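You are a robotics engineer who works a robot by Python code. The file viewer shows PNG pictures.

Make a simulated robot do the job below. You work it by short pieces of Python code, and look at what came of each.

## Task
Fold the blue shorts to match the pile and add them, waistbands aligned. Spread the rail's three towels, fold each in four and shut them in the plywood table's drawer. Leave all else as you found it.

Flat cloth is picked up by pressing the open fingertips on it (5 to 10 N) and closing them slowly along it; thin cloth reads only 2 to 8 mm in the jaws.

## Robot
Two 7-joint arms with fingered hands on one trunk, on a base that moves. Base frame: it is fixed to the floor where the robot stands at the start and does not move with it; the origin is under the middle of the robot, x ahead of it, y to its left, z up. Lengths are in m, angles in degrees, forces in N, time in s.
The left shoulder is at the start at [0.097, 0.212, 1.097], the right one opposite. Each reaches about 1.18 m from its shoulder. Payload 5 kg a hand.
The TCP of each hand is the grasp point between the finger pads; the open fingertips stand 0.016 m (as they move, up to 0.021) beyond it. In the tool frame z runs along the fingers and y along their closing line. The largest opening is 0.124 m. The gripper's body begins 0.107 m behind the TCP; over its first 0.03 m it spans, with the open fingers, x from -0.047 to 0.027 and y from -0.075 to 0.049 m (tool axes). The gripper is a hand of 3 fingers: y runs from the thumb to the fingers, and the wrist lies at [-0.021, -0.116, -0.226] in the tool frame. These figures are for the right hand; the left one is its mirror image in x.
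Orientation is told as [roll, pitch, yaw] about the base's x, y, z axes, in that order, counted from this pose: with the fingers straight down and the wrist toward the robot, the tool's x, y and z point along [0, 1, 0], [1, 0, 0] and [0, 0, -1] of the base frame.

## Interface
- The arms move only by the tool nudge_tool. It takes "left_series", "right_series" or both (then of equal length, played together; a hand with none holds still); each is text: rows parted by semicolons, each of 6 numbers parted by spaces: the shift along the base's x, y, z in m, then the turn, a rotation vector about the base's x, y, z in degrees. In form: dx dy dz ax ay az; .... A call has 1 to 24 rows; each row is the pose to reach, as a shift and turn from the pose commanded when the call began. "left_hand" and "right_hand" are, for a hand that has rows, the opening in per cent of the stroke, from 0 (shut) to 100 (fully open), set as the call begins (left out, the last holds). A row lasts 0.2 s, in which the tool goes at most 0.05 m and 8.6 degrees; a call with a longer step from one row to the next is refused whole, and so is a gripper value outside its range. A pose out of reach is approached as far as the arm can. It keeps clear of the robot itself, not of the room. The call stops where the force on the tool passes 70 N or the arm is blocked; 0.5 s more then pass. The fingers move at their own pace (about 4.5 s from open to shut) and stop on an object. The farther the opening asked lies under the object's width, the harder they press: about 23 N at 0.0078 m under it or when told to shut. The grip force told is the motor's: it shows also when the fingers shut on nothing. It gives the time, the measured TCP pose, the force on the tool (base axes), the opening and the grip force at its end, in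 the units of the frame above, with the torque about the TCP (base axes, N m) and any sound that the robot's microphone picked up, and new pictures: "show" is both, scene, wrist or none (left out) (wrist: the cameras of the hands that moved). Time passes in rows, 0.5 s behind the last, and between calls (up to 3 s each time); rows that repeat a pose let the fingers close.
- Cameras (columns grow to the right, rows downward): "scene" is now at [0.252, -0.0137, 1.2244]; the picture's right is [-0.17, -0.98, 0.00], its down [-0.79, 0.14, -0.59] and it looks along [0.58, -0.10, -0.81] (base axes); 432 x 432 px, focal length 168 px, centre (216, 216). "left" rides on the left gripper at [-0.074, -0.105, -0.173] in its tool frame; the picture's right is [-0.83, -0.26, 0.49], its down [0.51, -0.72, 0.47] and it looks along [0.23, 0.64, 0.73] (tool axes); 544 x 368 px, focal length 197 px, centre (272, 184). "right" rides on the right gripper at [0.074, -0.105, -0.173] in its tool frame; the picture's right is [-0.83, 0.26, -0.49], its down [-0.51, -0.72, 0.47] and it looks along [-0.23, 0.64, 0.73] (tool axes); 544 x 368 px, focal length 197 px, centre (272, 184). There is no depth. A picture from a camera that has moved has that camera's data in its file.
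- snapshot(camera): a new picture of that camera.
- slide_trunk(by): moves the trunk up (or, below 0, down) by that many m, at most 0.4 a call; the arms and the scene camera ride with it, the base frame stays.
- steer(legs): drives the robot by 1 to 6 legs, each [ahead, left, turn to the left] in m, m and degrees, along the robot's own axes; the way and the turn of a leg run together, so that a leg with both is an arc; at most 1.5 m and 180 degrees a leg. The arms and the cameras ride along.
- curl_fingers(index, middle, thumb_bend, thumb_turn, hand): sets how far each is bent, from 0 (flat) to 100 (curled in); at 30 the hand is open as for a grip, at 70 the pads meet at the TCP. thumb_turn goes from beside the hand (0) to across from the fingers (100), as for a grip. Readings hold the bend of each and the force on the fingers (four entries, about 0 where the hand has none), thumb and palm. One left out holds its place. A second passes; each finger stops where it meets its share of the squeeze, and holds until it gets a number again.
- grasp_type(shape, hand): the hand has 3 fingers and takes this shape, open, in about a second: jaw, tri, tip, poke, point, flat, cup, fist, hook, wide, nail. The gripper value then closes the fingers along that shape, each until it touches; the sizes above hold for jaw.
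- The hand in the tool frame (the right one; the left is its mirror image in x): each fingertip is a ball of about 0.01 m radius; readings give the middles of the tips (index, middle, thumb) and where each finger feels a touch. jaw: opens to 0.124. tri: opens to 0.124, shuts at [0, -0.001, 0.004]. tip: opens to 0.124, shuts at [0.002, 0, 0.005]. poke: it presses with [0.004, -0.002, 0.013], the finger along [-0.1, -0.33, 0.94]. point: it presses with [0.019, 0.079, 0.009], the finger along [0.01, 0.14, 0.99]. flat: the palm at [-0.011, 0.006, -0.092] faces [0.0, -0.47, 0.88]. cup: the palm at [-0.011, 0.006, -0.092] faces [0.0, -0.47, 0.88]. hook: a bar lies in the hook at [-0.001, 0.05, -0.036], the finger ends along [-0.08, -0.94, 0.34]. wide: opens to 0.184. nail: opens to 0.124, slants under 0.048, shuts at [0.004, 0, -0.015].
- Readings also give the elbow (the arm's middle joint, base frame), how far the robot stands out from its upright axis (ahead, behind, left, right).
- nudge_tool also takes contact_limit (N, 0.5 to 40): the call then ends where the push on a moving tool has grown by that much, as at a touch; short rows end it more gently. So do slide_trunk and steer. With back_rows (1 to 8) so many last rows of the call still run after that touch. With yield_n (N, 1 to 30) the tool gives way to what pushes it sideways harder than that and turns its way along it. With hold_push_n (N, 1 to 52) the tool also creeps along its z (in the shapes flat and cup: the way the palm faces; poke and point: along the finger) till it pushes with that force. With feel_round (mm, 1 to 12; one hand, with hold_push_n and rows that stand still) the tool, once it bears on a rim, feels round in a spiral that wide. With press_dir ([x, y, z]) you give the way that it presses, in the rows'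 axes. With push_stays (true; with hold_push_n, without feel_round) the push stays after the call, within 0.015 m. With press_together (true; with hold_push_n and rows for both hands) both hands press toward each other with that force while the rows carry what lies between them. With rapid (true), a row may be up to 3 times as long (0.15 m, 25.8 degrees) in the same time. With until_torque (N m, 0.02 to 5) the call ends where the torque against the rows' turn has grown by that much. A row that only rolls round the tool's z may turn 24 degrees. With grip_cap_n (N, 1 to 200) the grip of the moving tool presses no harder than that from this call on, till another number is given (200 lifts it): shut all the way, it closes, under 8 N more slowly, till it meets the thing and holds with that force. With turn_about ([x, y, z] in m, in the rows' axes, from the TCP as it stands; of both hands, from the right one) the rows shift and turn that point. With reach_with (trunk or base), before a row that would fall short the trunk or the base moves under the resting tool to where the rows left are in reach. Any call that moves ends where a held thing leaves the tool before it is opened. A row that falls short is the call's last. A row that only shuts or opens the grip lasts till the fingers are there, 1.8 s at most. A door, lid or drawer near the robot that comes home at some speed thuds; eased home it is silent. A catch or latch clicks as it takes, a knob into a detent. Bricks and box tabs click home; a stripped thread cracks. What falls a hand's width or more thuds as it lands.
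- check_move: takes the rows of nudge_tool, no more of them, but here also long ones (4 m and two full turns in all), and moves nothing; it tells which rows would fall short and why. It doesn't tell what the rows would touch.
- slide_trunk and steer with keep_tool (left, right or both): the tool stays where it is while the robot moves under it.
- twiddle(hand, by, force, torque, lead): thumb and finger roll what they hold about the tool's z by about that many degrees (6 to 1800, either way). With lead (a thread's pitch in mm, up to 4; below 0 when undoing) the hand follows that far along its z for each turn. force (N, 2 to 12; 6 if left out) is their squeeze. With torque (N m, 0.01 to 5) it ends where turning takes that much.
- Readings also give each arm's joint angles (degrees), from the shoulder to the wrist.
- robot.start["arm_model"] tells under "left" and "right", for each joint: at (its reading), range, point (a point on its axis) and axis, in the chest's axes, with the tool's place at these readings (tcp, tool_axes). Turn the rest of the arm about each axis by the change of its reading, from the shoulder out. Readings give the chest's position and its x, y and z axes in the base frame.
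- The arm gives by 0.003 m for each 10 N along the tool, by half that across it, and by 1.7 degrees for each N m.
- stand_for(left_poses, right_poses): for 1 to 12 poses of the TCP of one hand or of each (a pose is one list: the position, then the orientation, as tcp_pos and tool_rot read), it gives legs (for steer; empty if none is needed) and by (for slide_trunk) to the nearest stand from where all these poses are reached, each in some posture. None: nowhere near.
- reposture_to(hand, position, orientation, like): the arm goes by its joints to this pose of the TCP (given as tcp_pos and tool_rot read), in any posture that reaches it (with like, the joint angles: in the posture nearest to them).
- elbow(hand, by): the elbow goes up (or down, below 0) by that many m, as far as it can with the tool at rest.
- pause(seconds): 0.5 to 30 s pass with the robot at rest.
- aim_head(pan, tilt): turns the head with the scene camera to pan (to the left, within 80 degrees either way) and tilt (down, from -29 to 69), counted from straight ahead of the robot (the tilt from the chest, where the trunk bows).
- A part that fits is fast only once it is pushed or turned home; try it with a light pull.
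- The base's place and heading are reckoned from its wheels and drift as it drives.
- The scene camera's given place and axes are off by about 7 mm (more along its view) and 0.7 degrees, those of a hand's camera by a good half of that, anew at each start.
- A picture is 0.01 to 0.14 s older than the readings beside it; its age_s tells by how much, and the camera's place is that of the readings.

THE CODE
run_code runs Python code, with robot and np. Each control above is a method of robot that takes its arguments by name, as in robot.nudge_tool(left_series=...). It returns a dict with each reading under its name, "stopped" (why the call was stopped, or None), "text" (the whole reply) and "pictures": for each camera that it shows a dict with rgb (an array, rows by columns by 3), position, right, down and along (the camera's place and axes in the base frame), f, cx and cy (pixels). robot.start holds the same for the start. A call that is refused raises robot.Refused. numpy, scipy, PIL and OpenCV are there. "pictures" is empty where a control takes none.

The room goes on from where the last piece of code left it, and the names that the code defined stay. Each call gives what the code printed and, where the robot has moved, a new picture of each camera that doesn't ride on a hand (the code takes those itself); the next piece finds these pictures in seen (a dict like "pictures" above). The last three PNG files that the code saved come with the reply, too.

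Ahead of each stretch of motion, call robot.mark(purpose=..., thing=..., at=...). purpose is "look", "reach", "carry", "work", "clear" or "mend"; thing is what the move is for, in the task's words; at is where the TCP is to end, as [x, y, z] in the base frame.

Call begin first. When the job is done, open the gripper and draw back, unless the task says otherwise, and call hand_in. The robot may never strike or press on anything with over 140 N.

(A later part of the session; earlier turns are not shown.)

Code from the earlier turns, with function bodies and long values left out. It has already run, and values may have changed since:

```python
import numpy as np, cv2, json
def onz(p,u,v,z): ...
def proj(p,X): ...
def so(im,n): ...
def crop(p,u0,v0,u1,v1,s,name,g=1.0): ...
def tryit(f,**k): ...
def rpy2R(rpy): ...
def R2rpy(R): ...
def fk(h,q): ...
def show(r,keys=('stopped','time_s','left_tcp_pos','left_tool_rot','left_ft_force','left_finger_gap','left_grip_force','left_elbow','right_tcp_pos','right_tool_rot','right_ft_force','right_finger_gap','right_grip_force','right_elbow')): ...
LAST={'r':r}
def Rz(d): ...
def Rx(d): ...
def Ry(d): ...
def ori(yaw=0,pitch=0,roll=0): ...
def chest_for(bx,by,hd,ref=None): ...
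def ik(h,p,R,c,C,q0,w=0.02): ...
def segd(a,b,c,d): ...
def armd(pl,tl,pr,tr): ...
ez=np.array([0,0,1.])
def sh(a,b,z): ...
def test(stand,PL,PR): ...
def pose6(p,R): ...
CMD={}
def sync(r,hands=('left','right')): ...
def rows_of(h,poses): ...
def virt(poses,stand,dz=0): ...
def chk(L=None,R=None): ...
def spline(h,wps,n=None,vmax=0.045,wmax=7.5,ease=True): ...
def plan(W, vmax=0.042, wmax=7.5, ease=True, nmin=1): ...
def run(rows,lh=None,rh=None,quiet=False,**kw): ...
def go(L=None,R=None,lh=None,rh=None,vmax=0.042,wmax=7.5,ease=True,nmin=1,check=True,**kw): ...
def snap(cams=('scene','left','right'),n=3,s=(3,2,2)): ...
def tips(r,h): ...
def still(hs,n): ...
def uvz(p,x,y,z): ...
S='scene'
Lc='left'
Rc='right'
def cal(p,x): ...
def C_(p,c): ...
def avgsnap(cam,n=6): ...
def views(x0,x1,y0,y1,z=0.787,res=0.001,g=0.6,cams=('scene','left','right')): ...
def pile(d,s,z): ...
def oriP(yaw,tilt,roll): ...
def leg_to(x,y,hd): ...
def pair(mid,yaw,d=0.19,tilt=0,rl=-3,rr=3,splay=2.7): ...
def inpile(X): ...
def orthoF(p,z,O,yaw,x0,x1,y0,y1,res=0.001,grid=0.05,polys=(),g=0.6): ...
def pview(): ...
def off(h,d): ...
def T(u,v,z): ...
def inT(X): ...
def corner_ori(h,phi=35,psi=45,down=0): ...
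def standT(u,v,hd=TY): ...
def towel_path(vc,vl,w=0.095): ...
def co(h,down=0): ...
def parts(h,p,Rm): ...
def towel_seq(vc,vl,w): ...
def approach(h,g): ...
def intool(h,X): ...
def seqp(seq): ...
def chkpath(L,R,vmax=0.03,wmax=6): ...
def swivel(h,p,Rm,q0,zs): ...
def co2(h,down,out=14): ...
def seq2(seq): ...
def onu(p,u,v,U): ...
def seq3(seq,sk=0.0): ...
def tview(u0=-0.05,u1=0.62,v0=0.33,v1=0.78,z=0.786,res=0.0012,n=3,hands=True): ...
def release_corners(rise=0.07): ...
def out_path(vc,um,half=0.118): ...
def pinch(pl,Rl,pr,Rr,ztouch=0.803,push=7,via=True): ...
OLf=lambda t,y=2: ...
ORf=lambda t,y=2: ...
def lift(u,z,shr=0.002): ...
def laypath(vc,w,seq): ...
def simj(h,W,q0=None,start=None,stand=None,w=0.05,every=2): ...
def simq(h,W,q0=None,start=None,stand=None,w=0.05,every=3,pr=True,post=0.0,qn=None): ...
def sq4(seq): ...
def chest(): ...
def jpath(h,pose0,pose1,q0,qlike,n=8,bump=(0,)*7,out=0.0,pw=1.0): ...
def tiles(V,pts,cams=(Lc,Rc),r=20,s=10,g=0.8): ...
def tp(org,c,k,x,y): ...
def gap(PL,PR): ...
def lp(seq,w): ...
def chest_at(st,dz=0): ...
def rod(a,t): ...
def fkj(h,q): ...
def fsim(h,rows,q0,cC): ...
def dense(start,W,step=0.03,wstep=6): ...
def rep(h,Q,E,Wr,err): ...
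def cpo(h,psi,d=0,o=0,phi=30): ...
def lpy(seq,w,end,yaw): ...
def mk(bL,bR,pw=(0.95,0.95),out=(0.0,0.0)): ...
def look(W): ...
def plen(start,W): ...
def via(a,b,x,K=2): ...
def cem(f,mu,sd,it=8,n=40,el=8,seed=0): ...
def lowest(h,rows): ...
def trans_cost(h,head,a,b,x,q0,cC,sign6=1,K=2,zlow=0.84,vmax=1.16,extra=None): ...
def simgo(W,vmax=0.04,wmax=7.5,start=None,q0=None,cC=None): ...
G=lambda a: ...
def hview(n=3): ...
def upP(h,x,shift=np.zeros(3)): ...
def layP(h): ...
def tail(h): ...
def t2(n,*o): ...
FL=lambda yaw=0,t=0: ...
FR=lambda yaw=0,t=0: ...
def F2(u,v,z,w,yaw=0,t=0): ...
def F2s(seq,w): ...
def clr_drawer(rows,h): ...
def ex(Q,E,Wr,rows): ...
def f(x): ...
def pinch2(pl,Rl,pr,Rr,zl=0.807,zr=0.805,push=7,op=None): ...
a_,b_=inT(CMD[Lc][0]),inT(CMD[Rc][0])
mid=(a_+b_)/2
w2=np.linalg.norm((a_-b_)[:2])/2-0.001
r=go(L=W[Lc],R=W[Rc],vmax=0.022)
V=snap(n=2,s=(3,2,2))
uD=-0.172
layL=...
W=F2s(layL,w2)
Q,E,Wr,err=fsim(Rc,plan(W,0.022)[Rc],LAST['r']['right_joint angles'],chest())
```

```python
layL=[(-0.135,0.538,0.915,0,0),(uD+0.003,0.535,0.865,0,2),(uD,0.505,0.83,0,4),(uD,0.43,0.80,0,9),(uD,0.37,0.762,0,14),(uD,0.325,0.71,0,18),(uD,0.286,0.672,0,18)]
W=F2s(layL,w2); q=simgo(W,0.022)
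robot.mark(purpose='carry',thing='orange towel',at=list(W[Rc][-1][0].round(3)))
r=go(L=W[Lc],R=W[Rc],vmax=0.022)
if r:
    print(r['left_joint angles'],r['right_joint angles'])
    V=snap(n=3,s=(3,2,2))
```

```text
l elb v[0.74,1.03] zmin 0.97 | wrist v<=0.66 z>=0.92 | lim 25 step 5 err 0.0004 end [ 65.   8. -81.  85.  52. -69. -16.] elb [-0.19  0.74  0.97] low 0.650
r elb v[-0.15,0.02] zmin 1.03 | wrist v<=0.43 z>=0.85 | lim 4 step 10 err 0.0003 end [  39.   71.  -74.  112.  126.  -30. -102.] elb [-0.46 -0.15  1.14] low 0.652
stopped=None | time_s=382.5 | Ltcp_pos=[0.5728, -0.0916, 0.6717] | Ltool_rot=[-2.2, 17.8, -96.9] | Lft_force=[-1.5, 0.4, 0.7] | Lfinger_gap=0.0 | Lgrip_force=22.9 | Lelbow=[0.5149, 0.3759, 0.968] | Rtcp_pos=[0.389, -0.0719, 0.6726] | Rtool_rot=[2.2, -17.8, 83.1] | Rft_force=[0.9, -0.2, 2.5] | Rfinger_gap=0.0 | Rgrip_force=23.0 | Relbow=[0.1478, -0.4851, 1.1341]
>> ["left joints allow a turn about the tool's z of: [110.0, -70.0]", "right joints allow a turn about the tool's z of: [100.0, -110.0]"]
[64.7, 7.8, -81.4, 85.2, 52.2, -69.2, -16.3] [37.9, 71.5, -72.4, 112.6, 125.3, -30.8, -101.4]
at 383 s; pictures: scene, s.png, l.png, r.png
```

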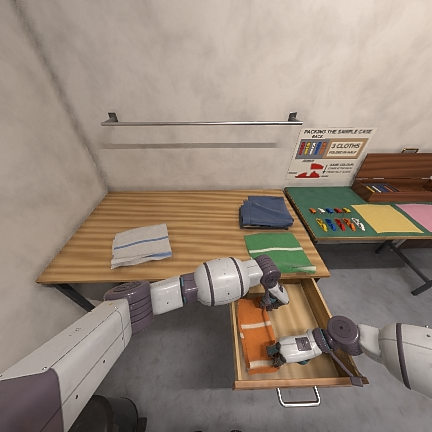

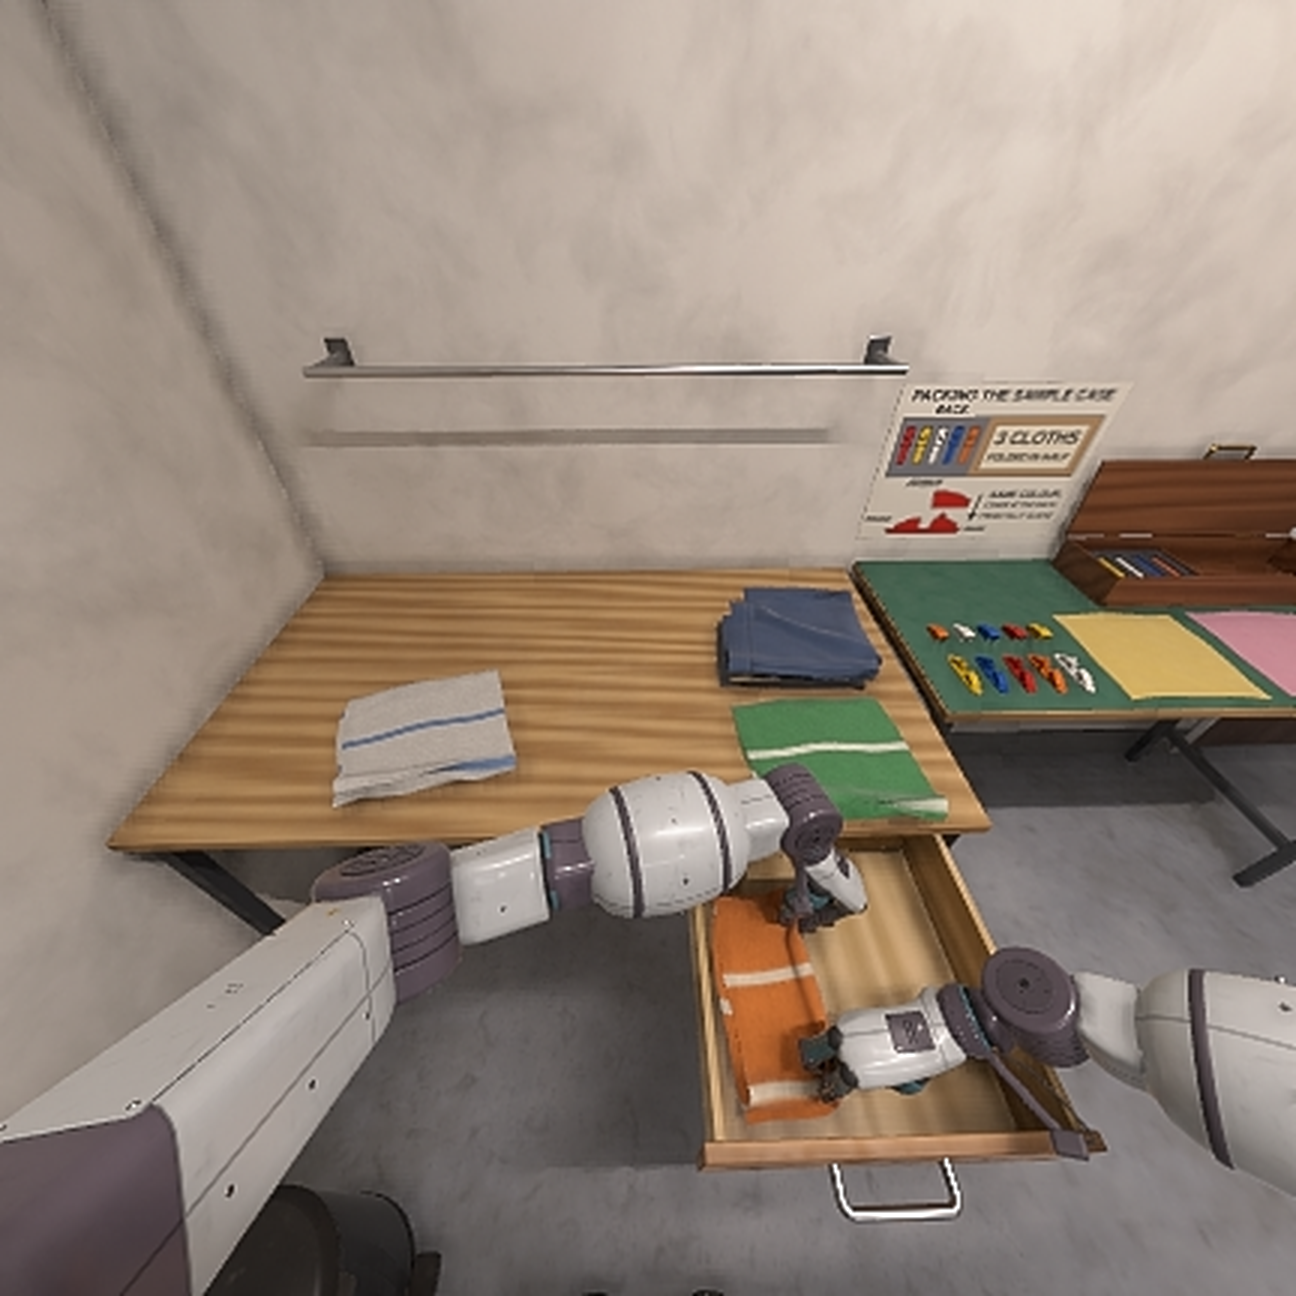

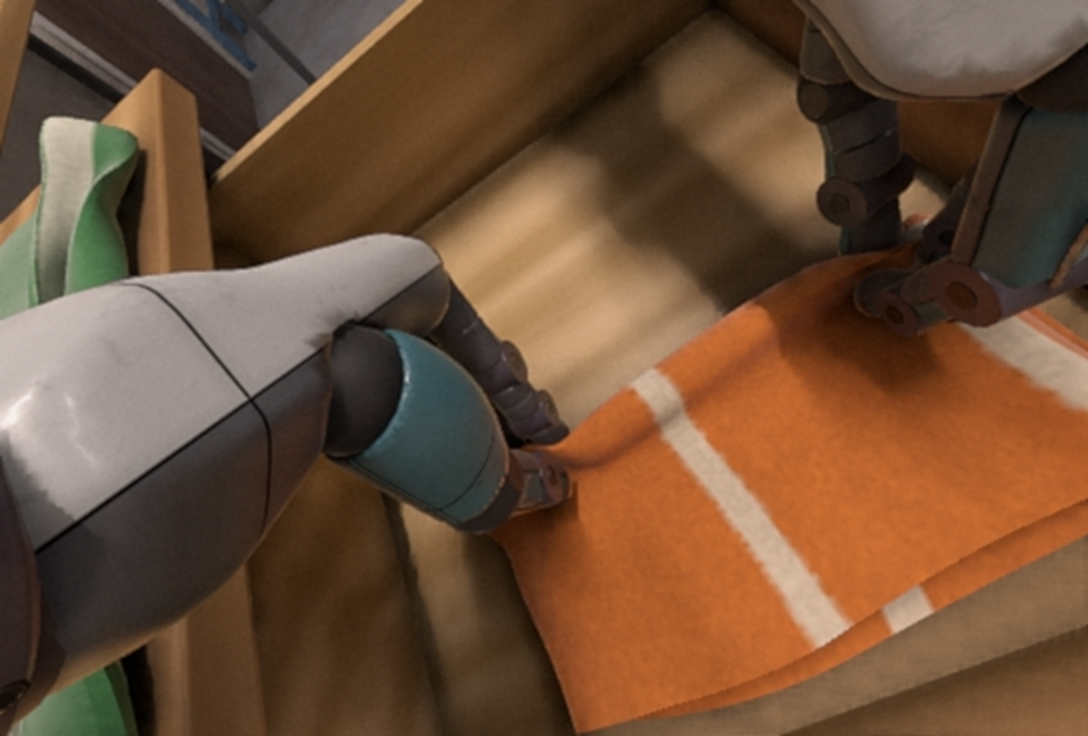

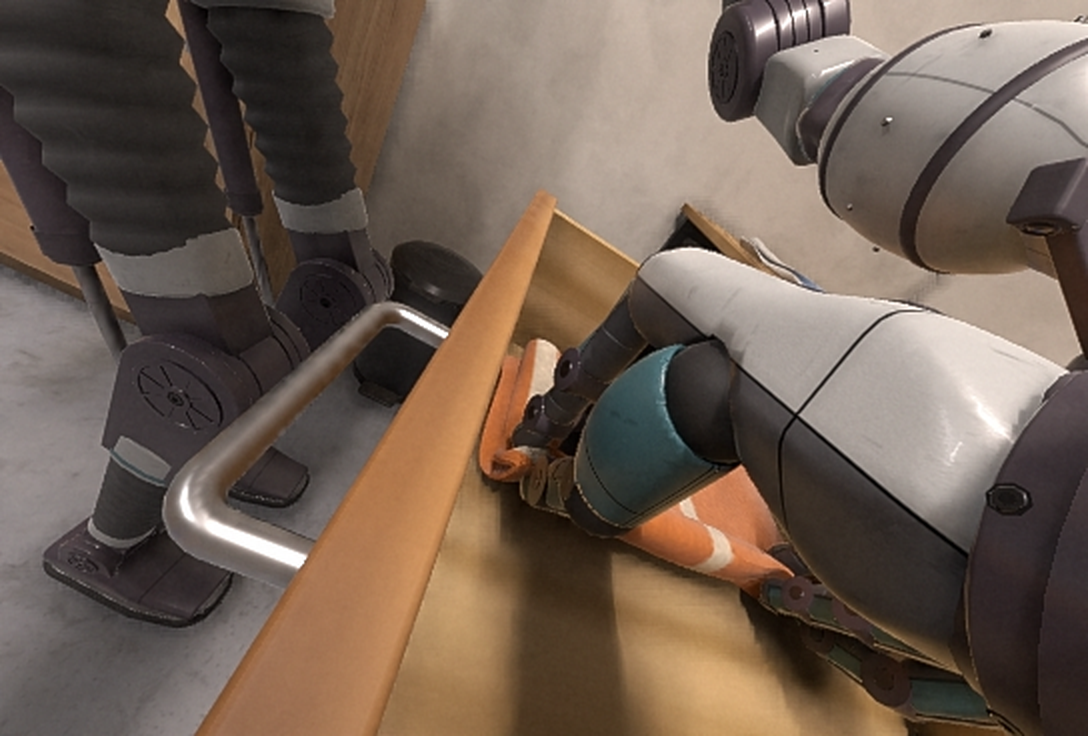

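```python
robot.mark(purpose='clear',thing='orange towel',at=list(F2(uD,0.275,0.78,w2)[Rc][0].round(3)))
r=run({h:[(CMD[h][0]+0.002*ez*i,CMD[h][1]) for i in (0,0,1,2,2.5)] for h in (Lc,Rc)},lh=24,rh=24)
W=F2s([(uD,0.281,0.715,0,16),(uD+0.005,0.268,0.79,0,10),(-0.08,0.245,0.872,1,3),(0.118,0.213,0.875,5,0)],0.088)
q=simgo(W,0.035)
r=go(L=W[Lc][:1],R=W[Rc][:1],vmax=0.02,ease=False)
robot.mark(purpose='reach',thing='green towel',at=list(W[Rc][-1][0].round(3)))
r=go(L=W[Lc][1:],R=W[Rc][1:],vmax=0.035,lh=44,rh=44)
if r:
    print(r['left_joint angles'],r['right_joint angles'])
    V=tview(-0.05,0.32,0.0,0.42,z=0.79,res=0.0008,n=6); crop(V[S],222,268,380,400,7,'a.png',0.7)
```

```text
stopped=None | time_s=384.6 | Ltcp_pos=[0.5728, -0.0918, 0.6769] | Ltool_rot=[-2.1, 18.3, -96.9] | Lft_force=[-1.3, 0.4, -0.8] | Lfinger_gap=0.0272 | Lgrip_force=0.1 | Lelbow=[0.5171, 0.376, 0.9699] | Rtcp_pos=[0.3888, -0.0722, 0.6766] | Rtool_rot=[2.2, -17.7, 83.2] | Rft_force=[0.4, 0.0, -0.1] | Rfinger_gap=0.0312 | Rgrip_force=0.0 | Relbow=[0.1468, -0.4859, 1.1369]
>> ["left joints allow a turn about the tool's z of: [110.0, -70.0]", "right joints allow a turn about the tool's z of: [100.0, -110.0]"]
l elb v[0.64,0.77] zmin 0.97 | wrist v<=0.35 z>=0.94 | lim 18 step 8 err 0.0000 end [ 82.  -5. -61.  50.  75. -66. -43.] elb [-0.1   0.64  1.1 ] low 0.675
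r elb v[-0.18,-0.11] zmin 1.15 | wrist v<=0.12 z>=0.88 | lim 14 step 9 err 0.0004 end [ 72.  62. -64.  98. 107. -70. -70.] elb [-0.32 -0.11  1.16] low 0.677
stopped=None | time_s=385.7 | Ltcp_pos=[0.568, -0.0969, 0.7144] | Ltool_rot=[-2.0, 15.9, -97.0] | Lft_force=[-1.4, 0.2, -0.6] | Lfinger_gap=0.0276 | Lgrip_force=0.0 | Lelbow=[0.5221, 0.3841, 0.9771] | Rtcp_pos=[0.3922, -0.0776, 0.7152] | Rtool_rot=[2.0, -16.0, 83.2] | Rft_force=[0.3, -0.3, -0.2] | Rfinger_gap=0.0312 | Rgrip_force=0.1 | Relbow=[0.147, -0.4971, 1.1691]
>> ["left joints allow a turn about the tool's z of: [140.0, -70.0]", "right joints allow a turn about the tool's z of: [30.0, -110.0]"]
stopped=None | time_s=388.7 | Ltcp_pos=[0.8488, -0.1884, 0.8745] | Ltool_rot=[-2.4, 0.1, -91.6] | Lft_force=[0.0, 0.1, 0.0] | Lfinger_gap=0.0512 | Lgrip_force=0.0 | Lelbow=[0.604, 0.27, 1.124] | Rtcp_pos=[0.6728, -0.1845, 0.8745] | Rtool_rot=[2.0, -0.1, 88.8] | Rft_force=[0.5, -0.5, -0.3] | Rfinger_gap=0.0536 | Rgrip_force=0.1 | Relbow=[0.292, -0.4651, 1.1599]
>> ["left joints allow a turn about the tool's z of: [20.0, -70.0]", "right joints allow a turn about the tool's z of: [210.0, -110.0]"]
[86.3, -4.0, -70.0, 48.8, 83.9, -61.9, -42.7] [71.6, 62.0, -63.8, 97.5, 107.3, -70.0, -70.4]
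at 389 s; pictures: scene, o.png, h.png, a.png
```

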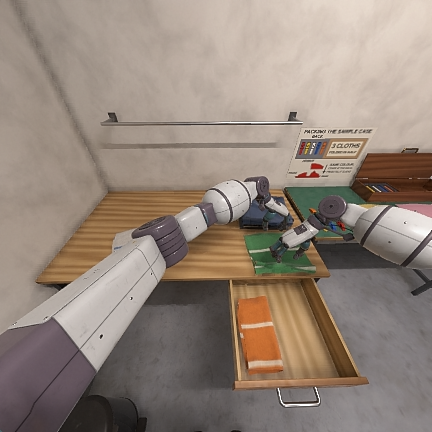

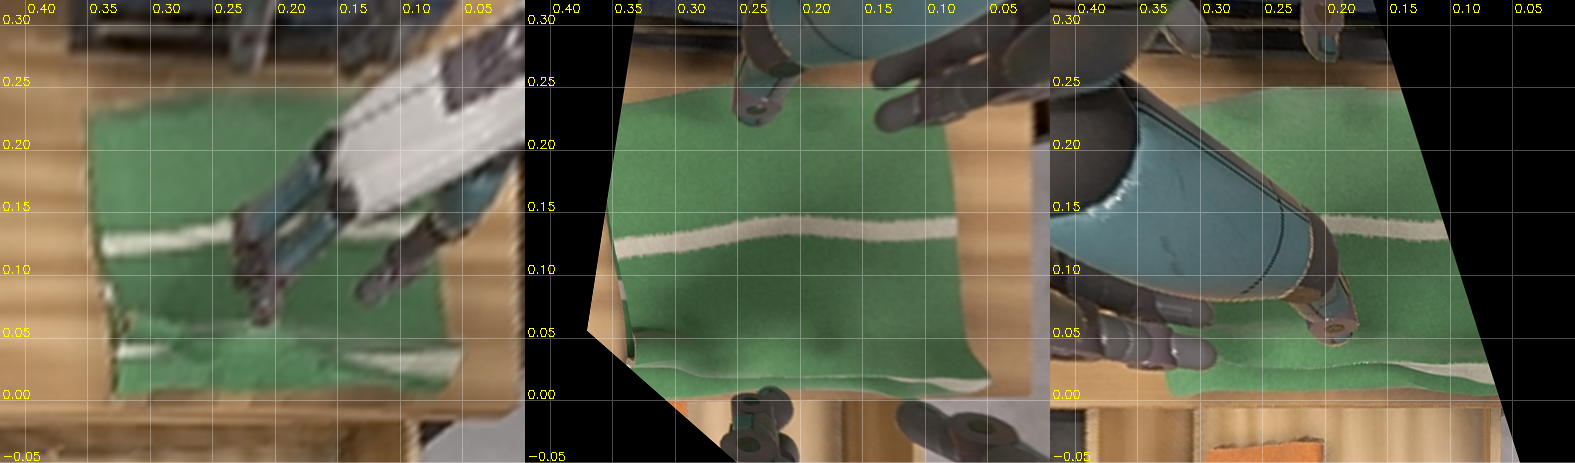

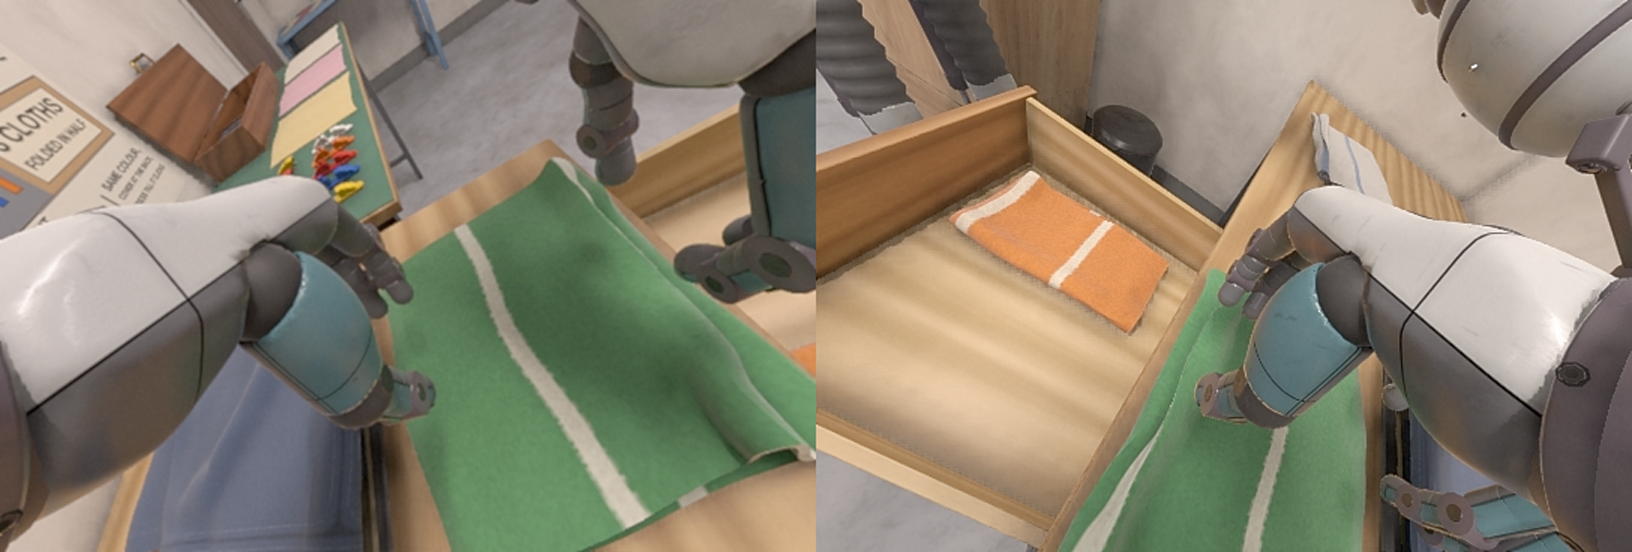

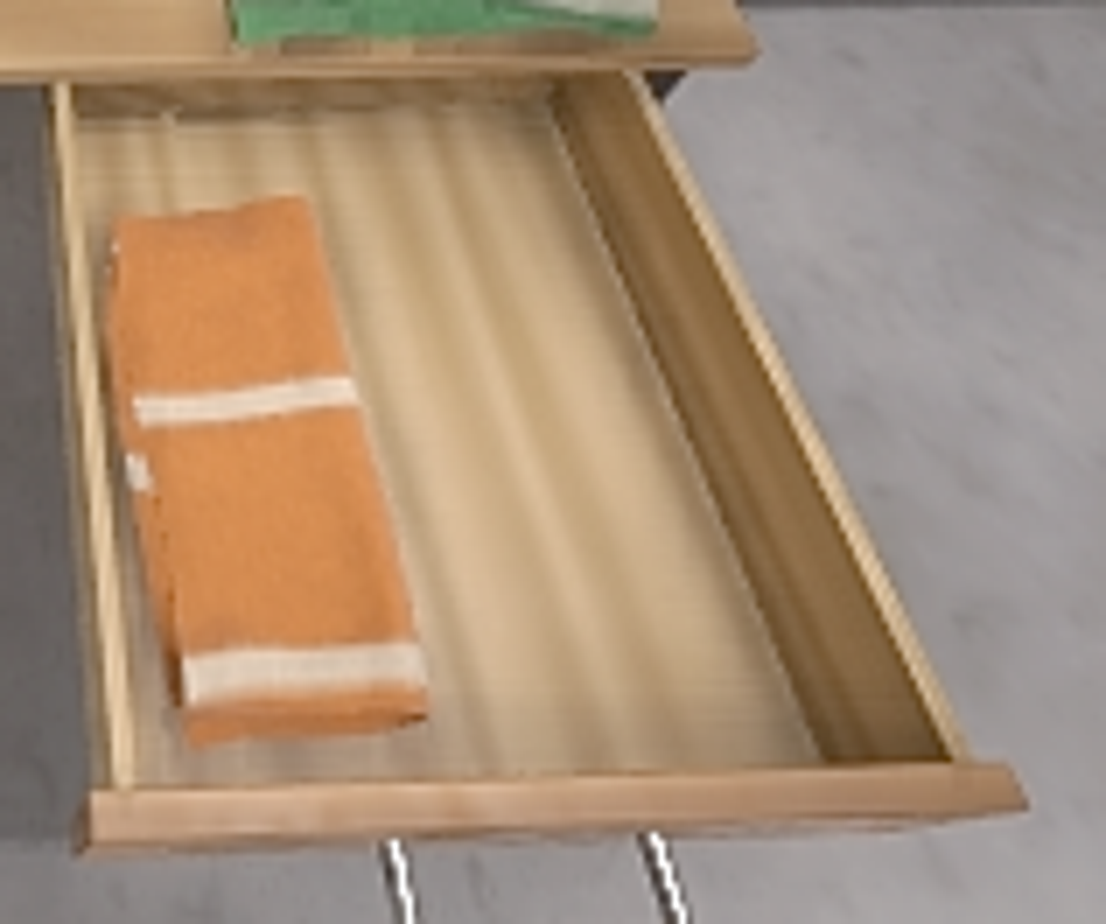

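```python
robot.mark(purpose='work',thing='green towel',at=list(T(0.04,0.198,0.803).round(3)))
r=pinch2(T(0.207,0.217,0),FL(6.5),T(0.040,0.198,0),FR(6.5),zl=0.808,zr=0.809)
V=tview(-0.05,0.32,0.0,0.42,z=0.79,res=0.0008,n=3)
```

```text
stopped=None | time_s=390.4 | Ltcp_pos=[0.8503, -0.1922, 0.8086] | Ltool_rot=[-2.2, 0.2, -90.1] | Lft_force=[0.0, -0.1, 0.8] | Lfinger_gap=0.0512 | Lgrip_force=0.0 | Lelbow=[0.5998, 0.2531, 1.125] | Rtcp_pos=[0.6816, -0.1922, 0.8093] | Rtool_rot=[2.1, -0.1, 90.3] | Rft_force=[0.1, -0.3, 0.0] | Rfinger_gap=0.0536 | Rgrip_force=0.0 | Relbow=[0.3039, -0.4501, 1.1331]
>> ["left joints allow a turn about the tool's z of: [10.0, -70.0]", "right joints allow a turn about the tool's z of: [210.0, -110.0]"]
stopped=None | time_s=391.9 | Ltcp_pos=[0.8498, -0.1922, 0.8061] | Ltool_rot=[-2.2, 0.1, -90.1] | Lft_force=[1.4, 0.3, 6.1] | Lfinger_gap=0.054 | Lgrip_force=0.1 | Lelbow=[0.5991, 0.252, 1.123] | Rtcp_pos=[0.6814, -0.1923, 0.8035] | Rtool_rot=[2.0, -0.3, 90.2] | Rft_force=[1.9, 0.0, 6.3] | Rfinger_gap=0.0544 | Rgrip_force=0.1 | Relbow=[0.3042, -0.4488, 1.1302]
>> ["left joints allow a turn about the tool's z of: [10.0, -70.0]", "right joints allow a turn about the tool's z of: [210.0, -110.0]"]
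stopped=None | time_s=395.8 | Ltcp_pos=[0.8492, -0.1931, 0.8067] | Ltool_rot=[-2.1, 0.0, -90.1] | Lft_force=[-0.6, -1.7, 7.3] | Lfinger_gap=0.0 | Lgrip_force=22.8 | Lelbow=[0.598, 0.252, 1.123] | Rtcp_pos=[0.6819, -0.1912, 0.8045] | Rtool_rot=[1.9, -0.3, 90.3] | Rft_force=[1.5, 1.0, 7.5] | Rfinger_gap=0.0044 | Rgrip_force=23.2 | Relbow=[0.3041, -0.4479, 1.13]
>> ["left joints allow a turn about the tool's z of: [10.0, -70.0]", "right joints allow a turn about the tool's z of: [210.0, -110.0]"]
[[-0.0117, 0.0024, 0.0049], [0.0161, 0.0046, 0.0041], [-0.0001, -0.021, 0.0039]] [[0.0081, 0.0122, 0.0043], [-0.0154, 0.0066, 0.0052], [0.001, -0.014, 0.004]]
at 396 s; pictures: scene, o.png, h.png
```

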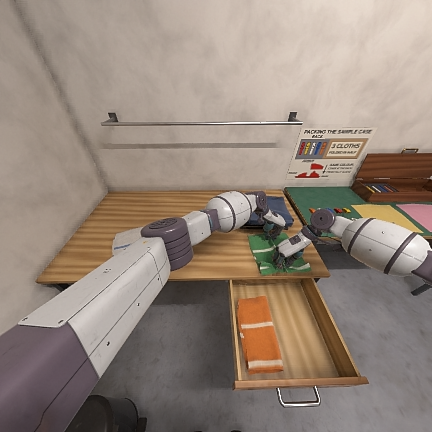

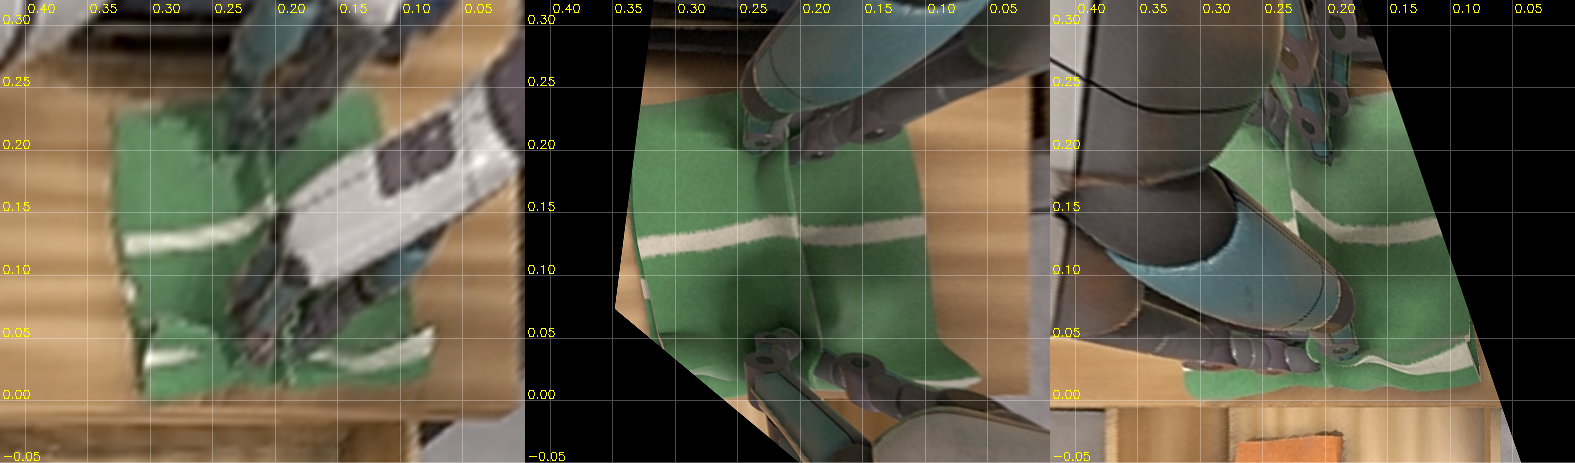

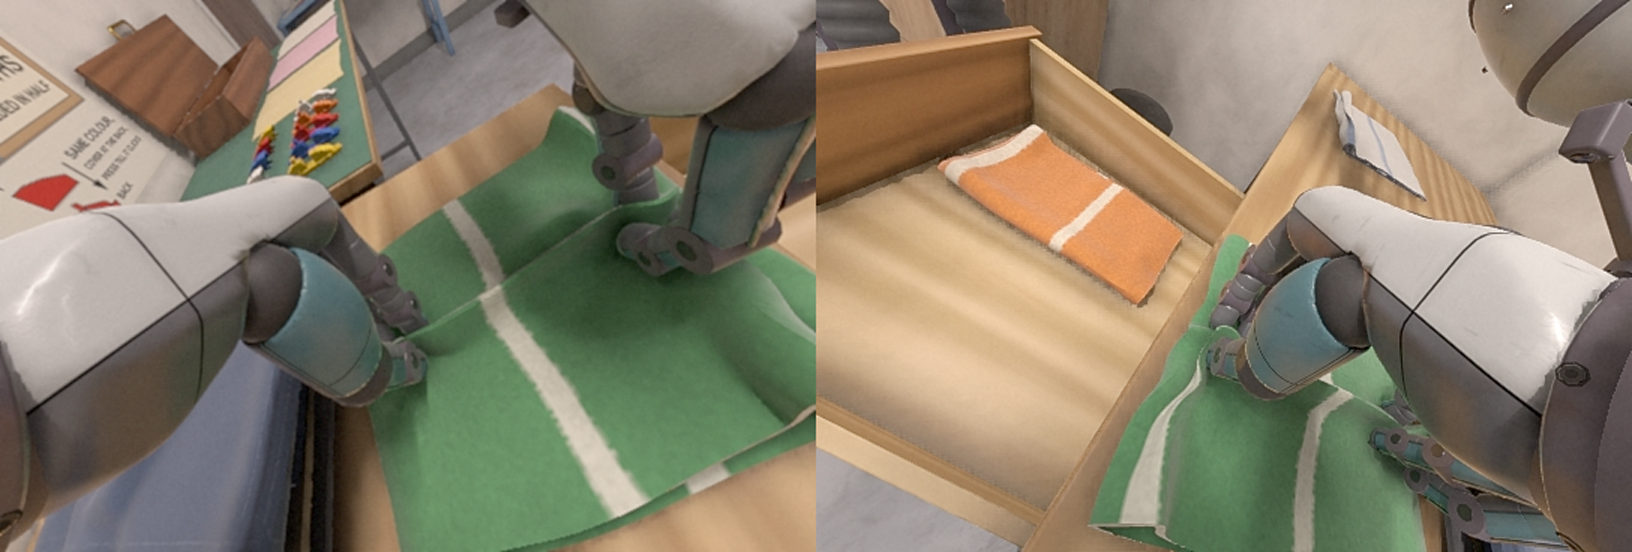

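```python
a_,b_=inT(CMD[Lc][0]),inT(CMD[Rc][0]); mid=(a_+b_)/2; w2=np.linalg.norm((a_-b_)[:2])/2-0.0003; print(a_,b_,w2)
uD=-0.176
S1=[(mid[0],mid[1],0.85,6.3,0),(mid[0]-0.015,mid[1]-0.003,0.925,6,0),(0.02,0.14,0.95,3,0),(-0.12,0.0,0.925,0,0),(uD+0.003,-0.028,0.872,0,-2)]
S2=[(uD,0.0,0.83,0,-4),(uD,0.075,0.80,0,-9),(uD,0.135,0.762,0,-14),(uD,0.18,0.71,0,-18),(uD,0.219,0.672,0,-18)]
W=F2s(S1+S2,w2); q=simgo(W,0.025); ok=chkpath(W[Lc],W[Rc]); print(ok)
for h in W:
    Q=fsim(h,plan(W,0.025)[h],LAST['r'][h+'_joint angles'],chest())[0]; print(Q.min(0).round(0),Q.max(0).round(0))
if ok.startswith('every'):
    W=F2s(S1,w2)
    robot.mark(purpose='work',thing='green towel',at=list(W[Rc][-1][0].round(3)))
    r=go(L=W[Lc],R=W[Rc],vmax=0.025); sync(r)
    V=snap(n=2,s=(3,2,2))
```

```text
[0.2064 0.2157 0.8067] [0.0399 0.1993 0.8045] 0.08335539432696494
l elb v[0.53,0.80] zmin 1.03 | wrist v<=0.40 z>=0.85 | lim 5 step 5 err 0.0004 end [  76.   14. -104.   86.   82.  -15.  -28.] elb [-0.14  0.8   1.03] low 0.652
r elb v[-0.19,-0.10] zmin 1.14 | wrist v<=0.18 z>=0.92 | lim 17 step 8 err 0.0004 end [ 48.  71. -79. 124.  58. -48. -36.] elb [-0.43 -0.15  1.14] low 0.650
every row is in reach
[  76.  -18. -104.   43.   67.  -57.  -46.] [ 95.  14. -81.  88.  94. -15.  -2.]
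[  48.   59.  -79.   91.   58.  -74. -104.] [ 74. 104. -61. 127. 130. -42. -36.]
stopped=None | time_s=401.1 | Ltcp_pos=[0.5286, -0.402, 0.8677] | Ltool_rot=[-2.2, -1.9, -95.9] | Lft_force=[-1.6, -0.1, -0.4] | Lfinger_gap=0.0 | Lgrip_force=22.8 | Lelbow=[0.5589, 0.159, 1.126] | Rtcp_pos=[0.3625, -0.3863, 0.868] | Rtool_rot=[2.1, 2.3, 84.0] | Rft_force=[1.5, -0.1, -0.2] | Rfinger_gap=0.004 | Rgrip_force=22.7 | Relbow=[0.038, -0.5031, 1.377]
>> ["left joints allow a turn about the tool's z of: [20.0, -60.0]", "right joints allow a turn about the tool's z of: [110.0, -110.0]"]
at 402 s; pictures: scene, s.png, l.png, r.png
```

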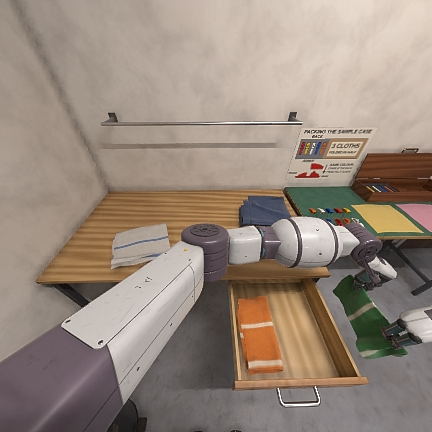

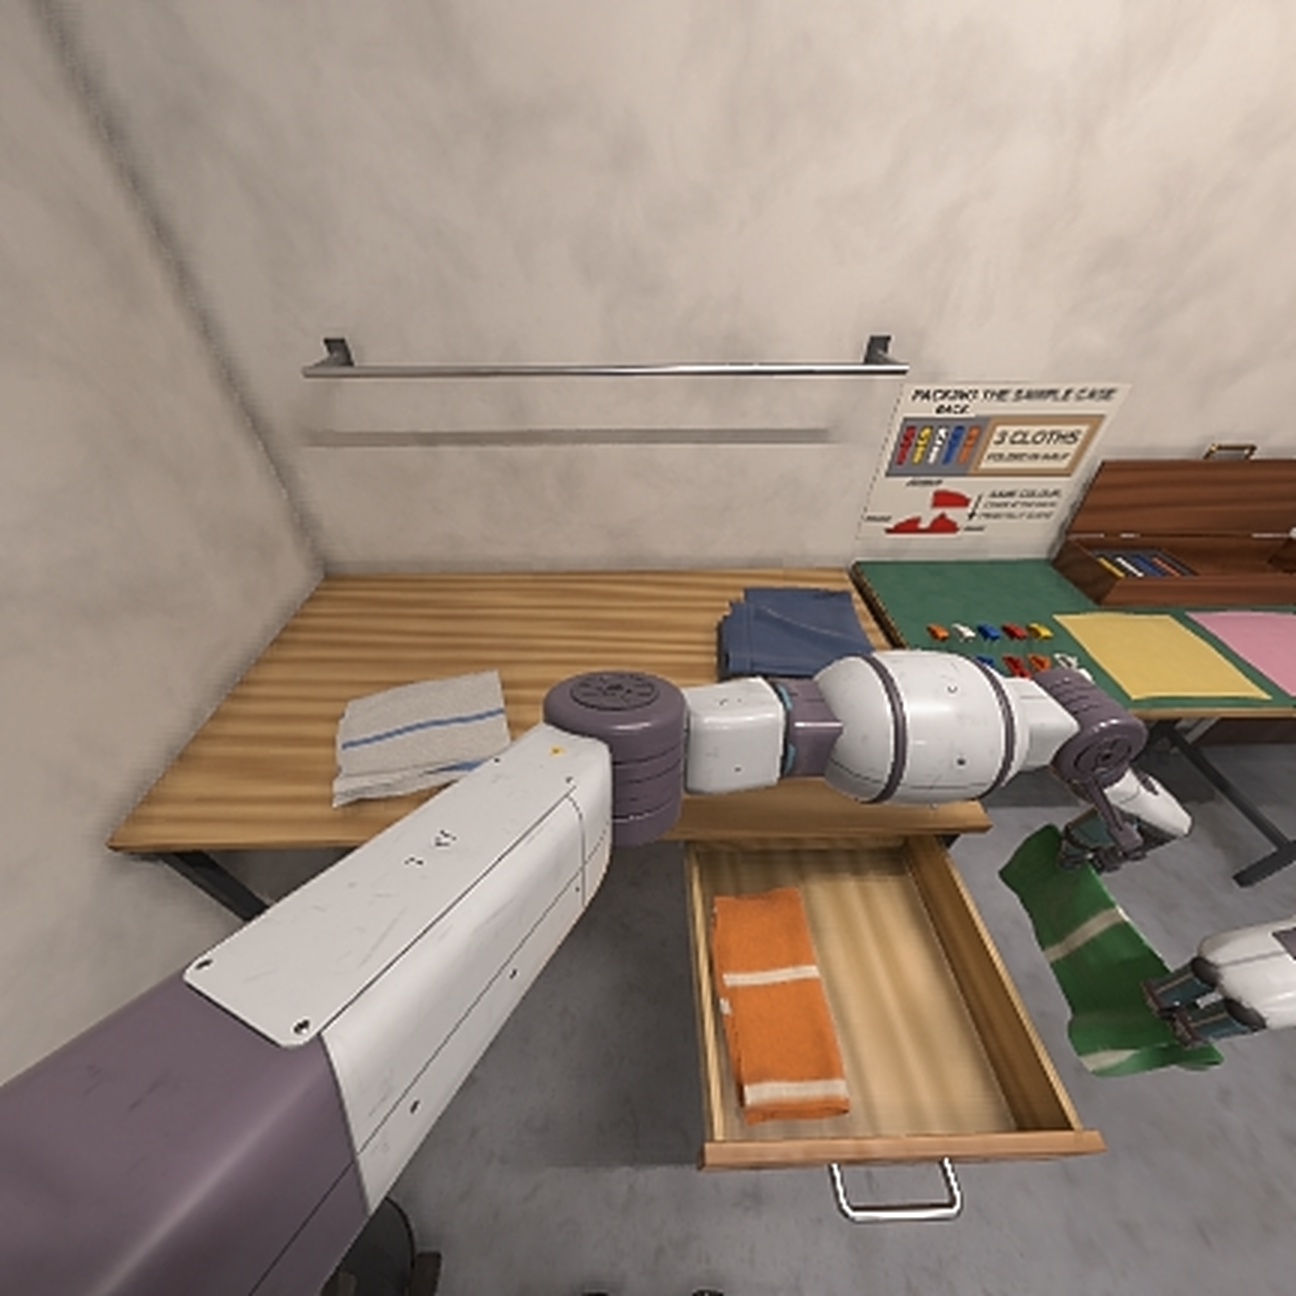

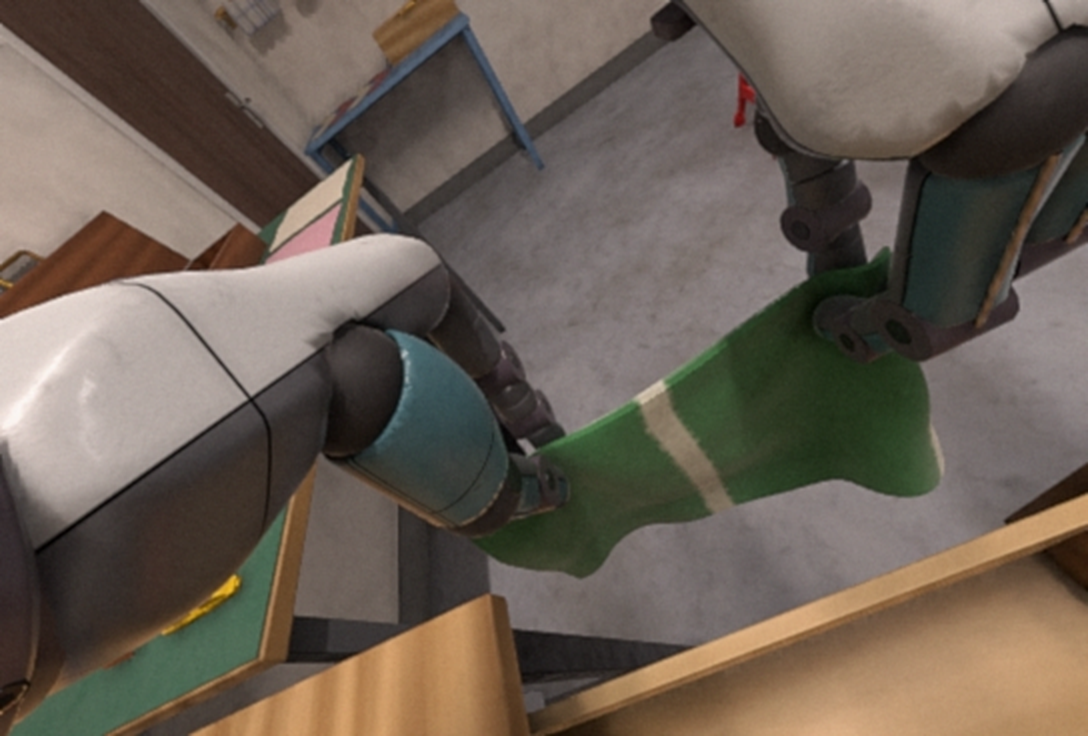

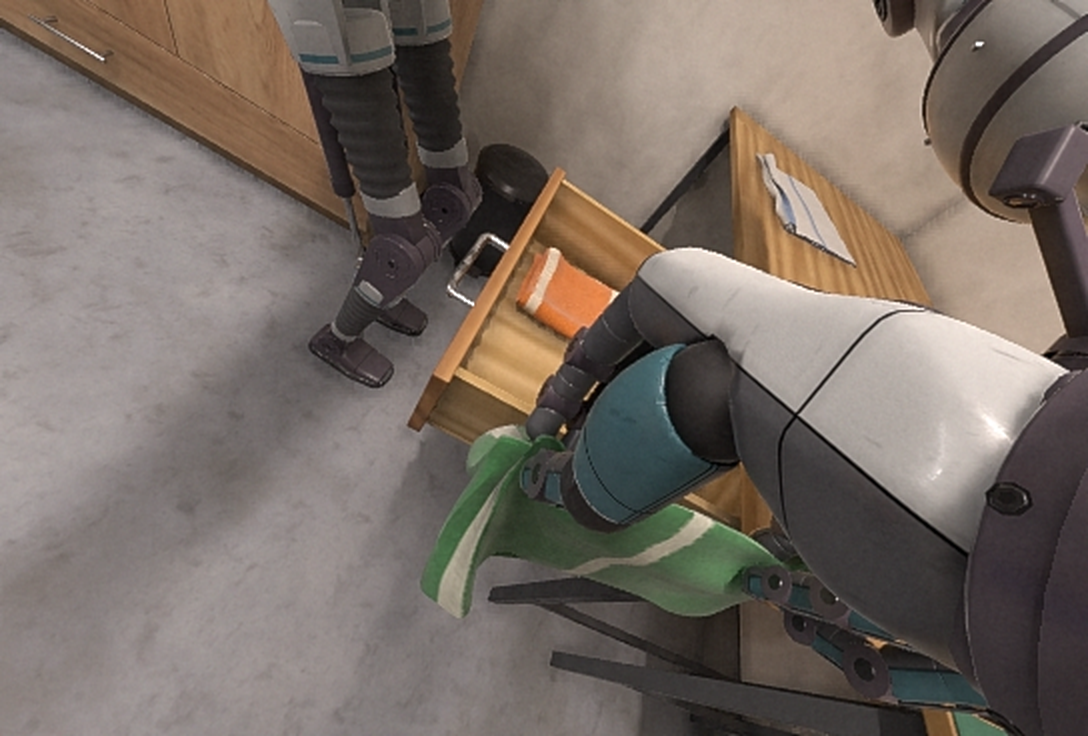

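```python
X1=t2('lead near',(S,1090,1072),(Lc,938,485)); X2=t2('lead stripe',(S,1050,953),(Lc,722,509)); X3=t2('lead far',(S,999,872),(Lc,585,577))
W=F2s(S2,w2); q=simgo(W,0.022)
if max(inT(X)[1] for X in (X1,X2,X3))<0.035:
    robot.mark(purpose='carry',thing='green towel',at=list(W[Rc][-1][0].round(3)))
    r=go(L=W[Lc],R=W[Rc],vmax=0.022)
    print(r['left_joint angles'],r['right_joint angles'])
    V=snap(n=3,s=(3,2,2))
```

```text
lead near [-0.2682  0.0342  0.7577] [0.0105, 0.0105]
lead stripe [-0.1609  0.0112  0.7727] [0.0037, 0.0037]
lead far [-0.0614  0.0158  0.7692] [0.0003, 0.0003]
l elb v[0.54,0.80] zmin 1.01 | wrist v<=0.40 z>=0.85 | lim 6 step 5 err 0.0004 end [ 72.  14. -99.  86.  80. -19. -30.] elb [-0.16  0.8   1.01] low 0.652
r elb v[-0.19,-0.15] zmin 1.14 | wrist v<=0.18 z>=0.92 | lim 17 step 8 err 0.0004 end [ 47.  71. -78. 124.  58. -48. -36.] elb [-0.43 -0.15  1.14] low 0.650
stopped=None | time_s=405.0 | Ltcp_pos=[0.5522, -0.1578, 0.6734] | Ltool_rot=[-1.9, -18.1, -95.9] | Lft_force=[0.0, -1.6, 4.3] | Lfinger_gap=0.0 | Lgrip_force=22.6 | Lelbow=[0.551, 0.4279, 1.0119] | Rtcp_pos=[0.3858, -0.1389, 0.6737] | Rtool_rot=[2.3, 18.1, 84.4] | Rft_force=[1.7, -1.6, 4.2] | Rfinger_gap=0.0032 | Rgrip_force=22.9 | Relbow=[0.177, -0.486, 1.1431]
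>> ["left joints allow a turn about the tool's z of: [0.0, 0.0]", "right joints allow a turn about the tool's z of: [190.0, -110.0]"]
[72.3, 14.4, -99.1, 86.0, 80.5, -18.9, -30.4] [48.5, 70.9, -79.1, 123.7, 58.1, -48.5, -35.3]
at 406 s; pictures: scene, s.png, l.png, r.png
```

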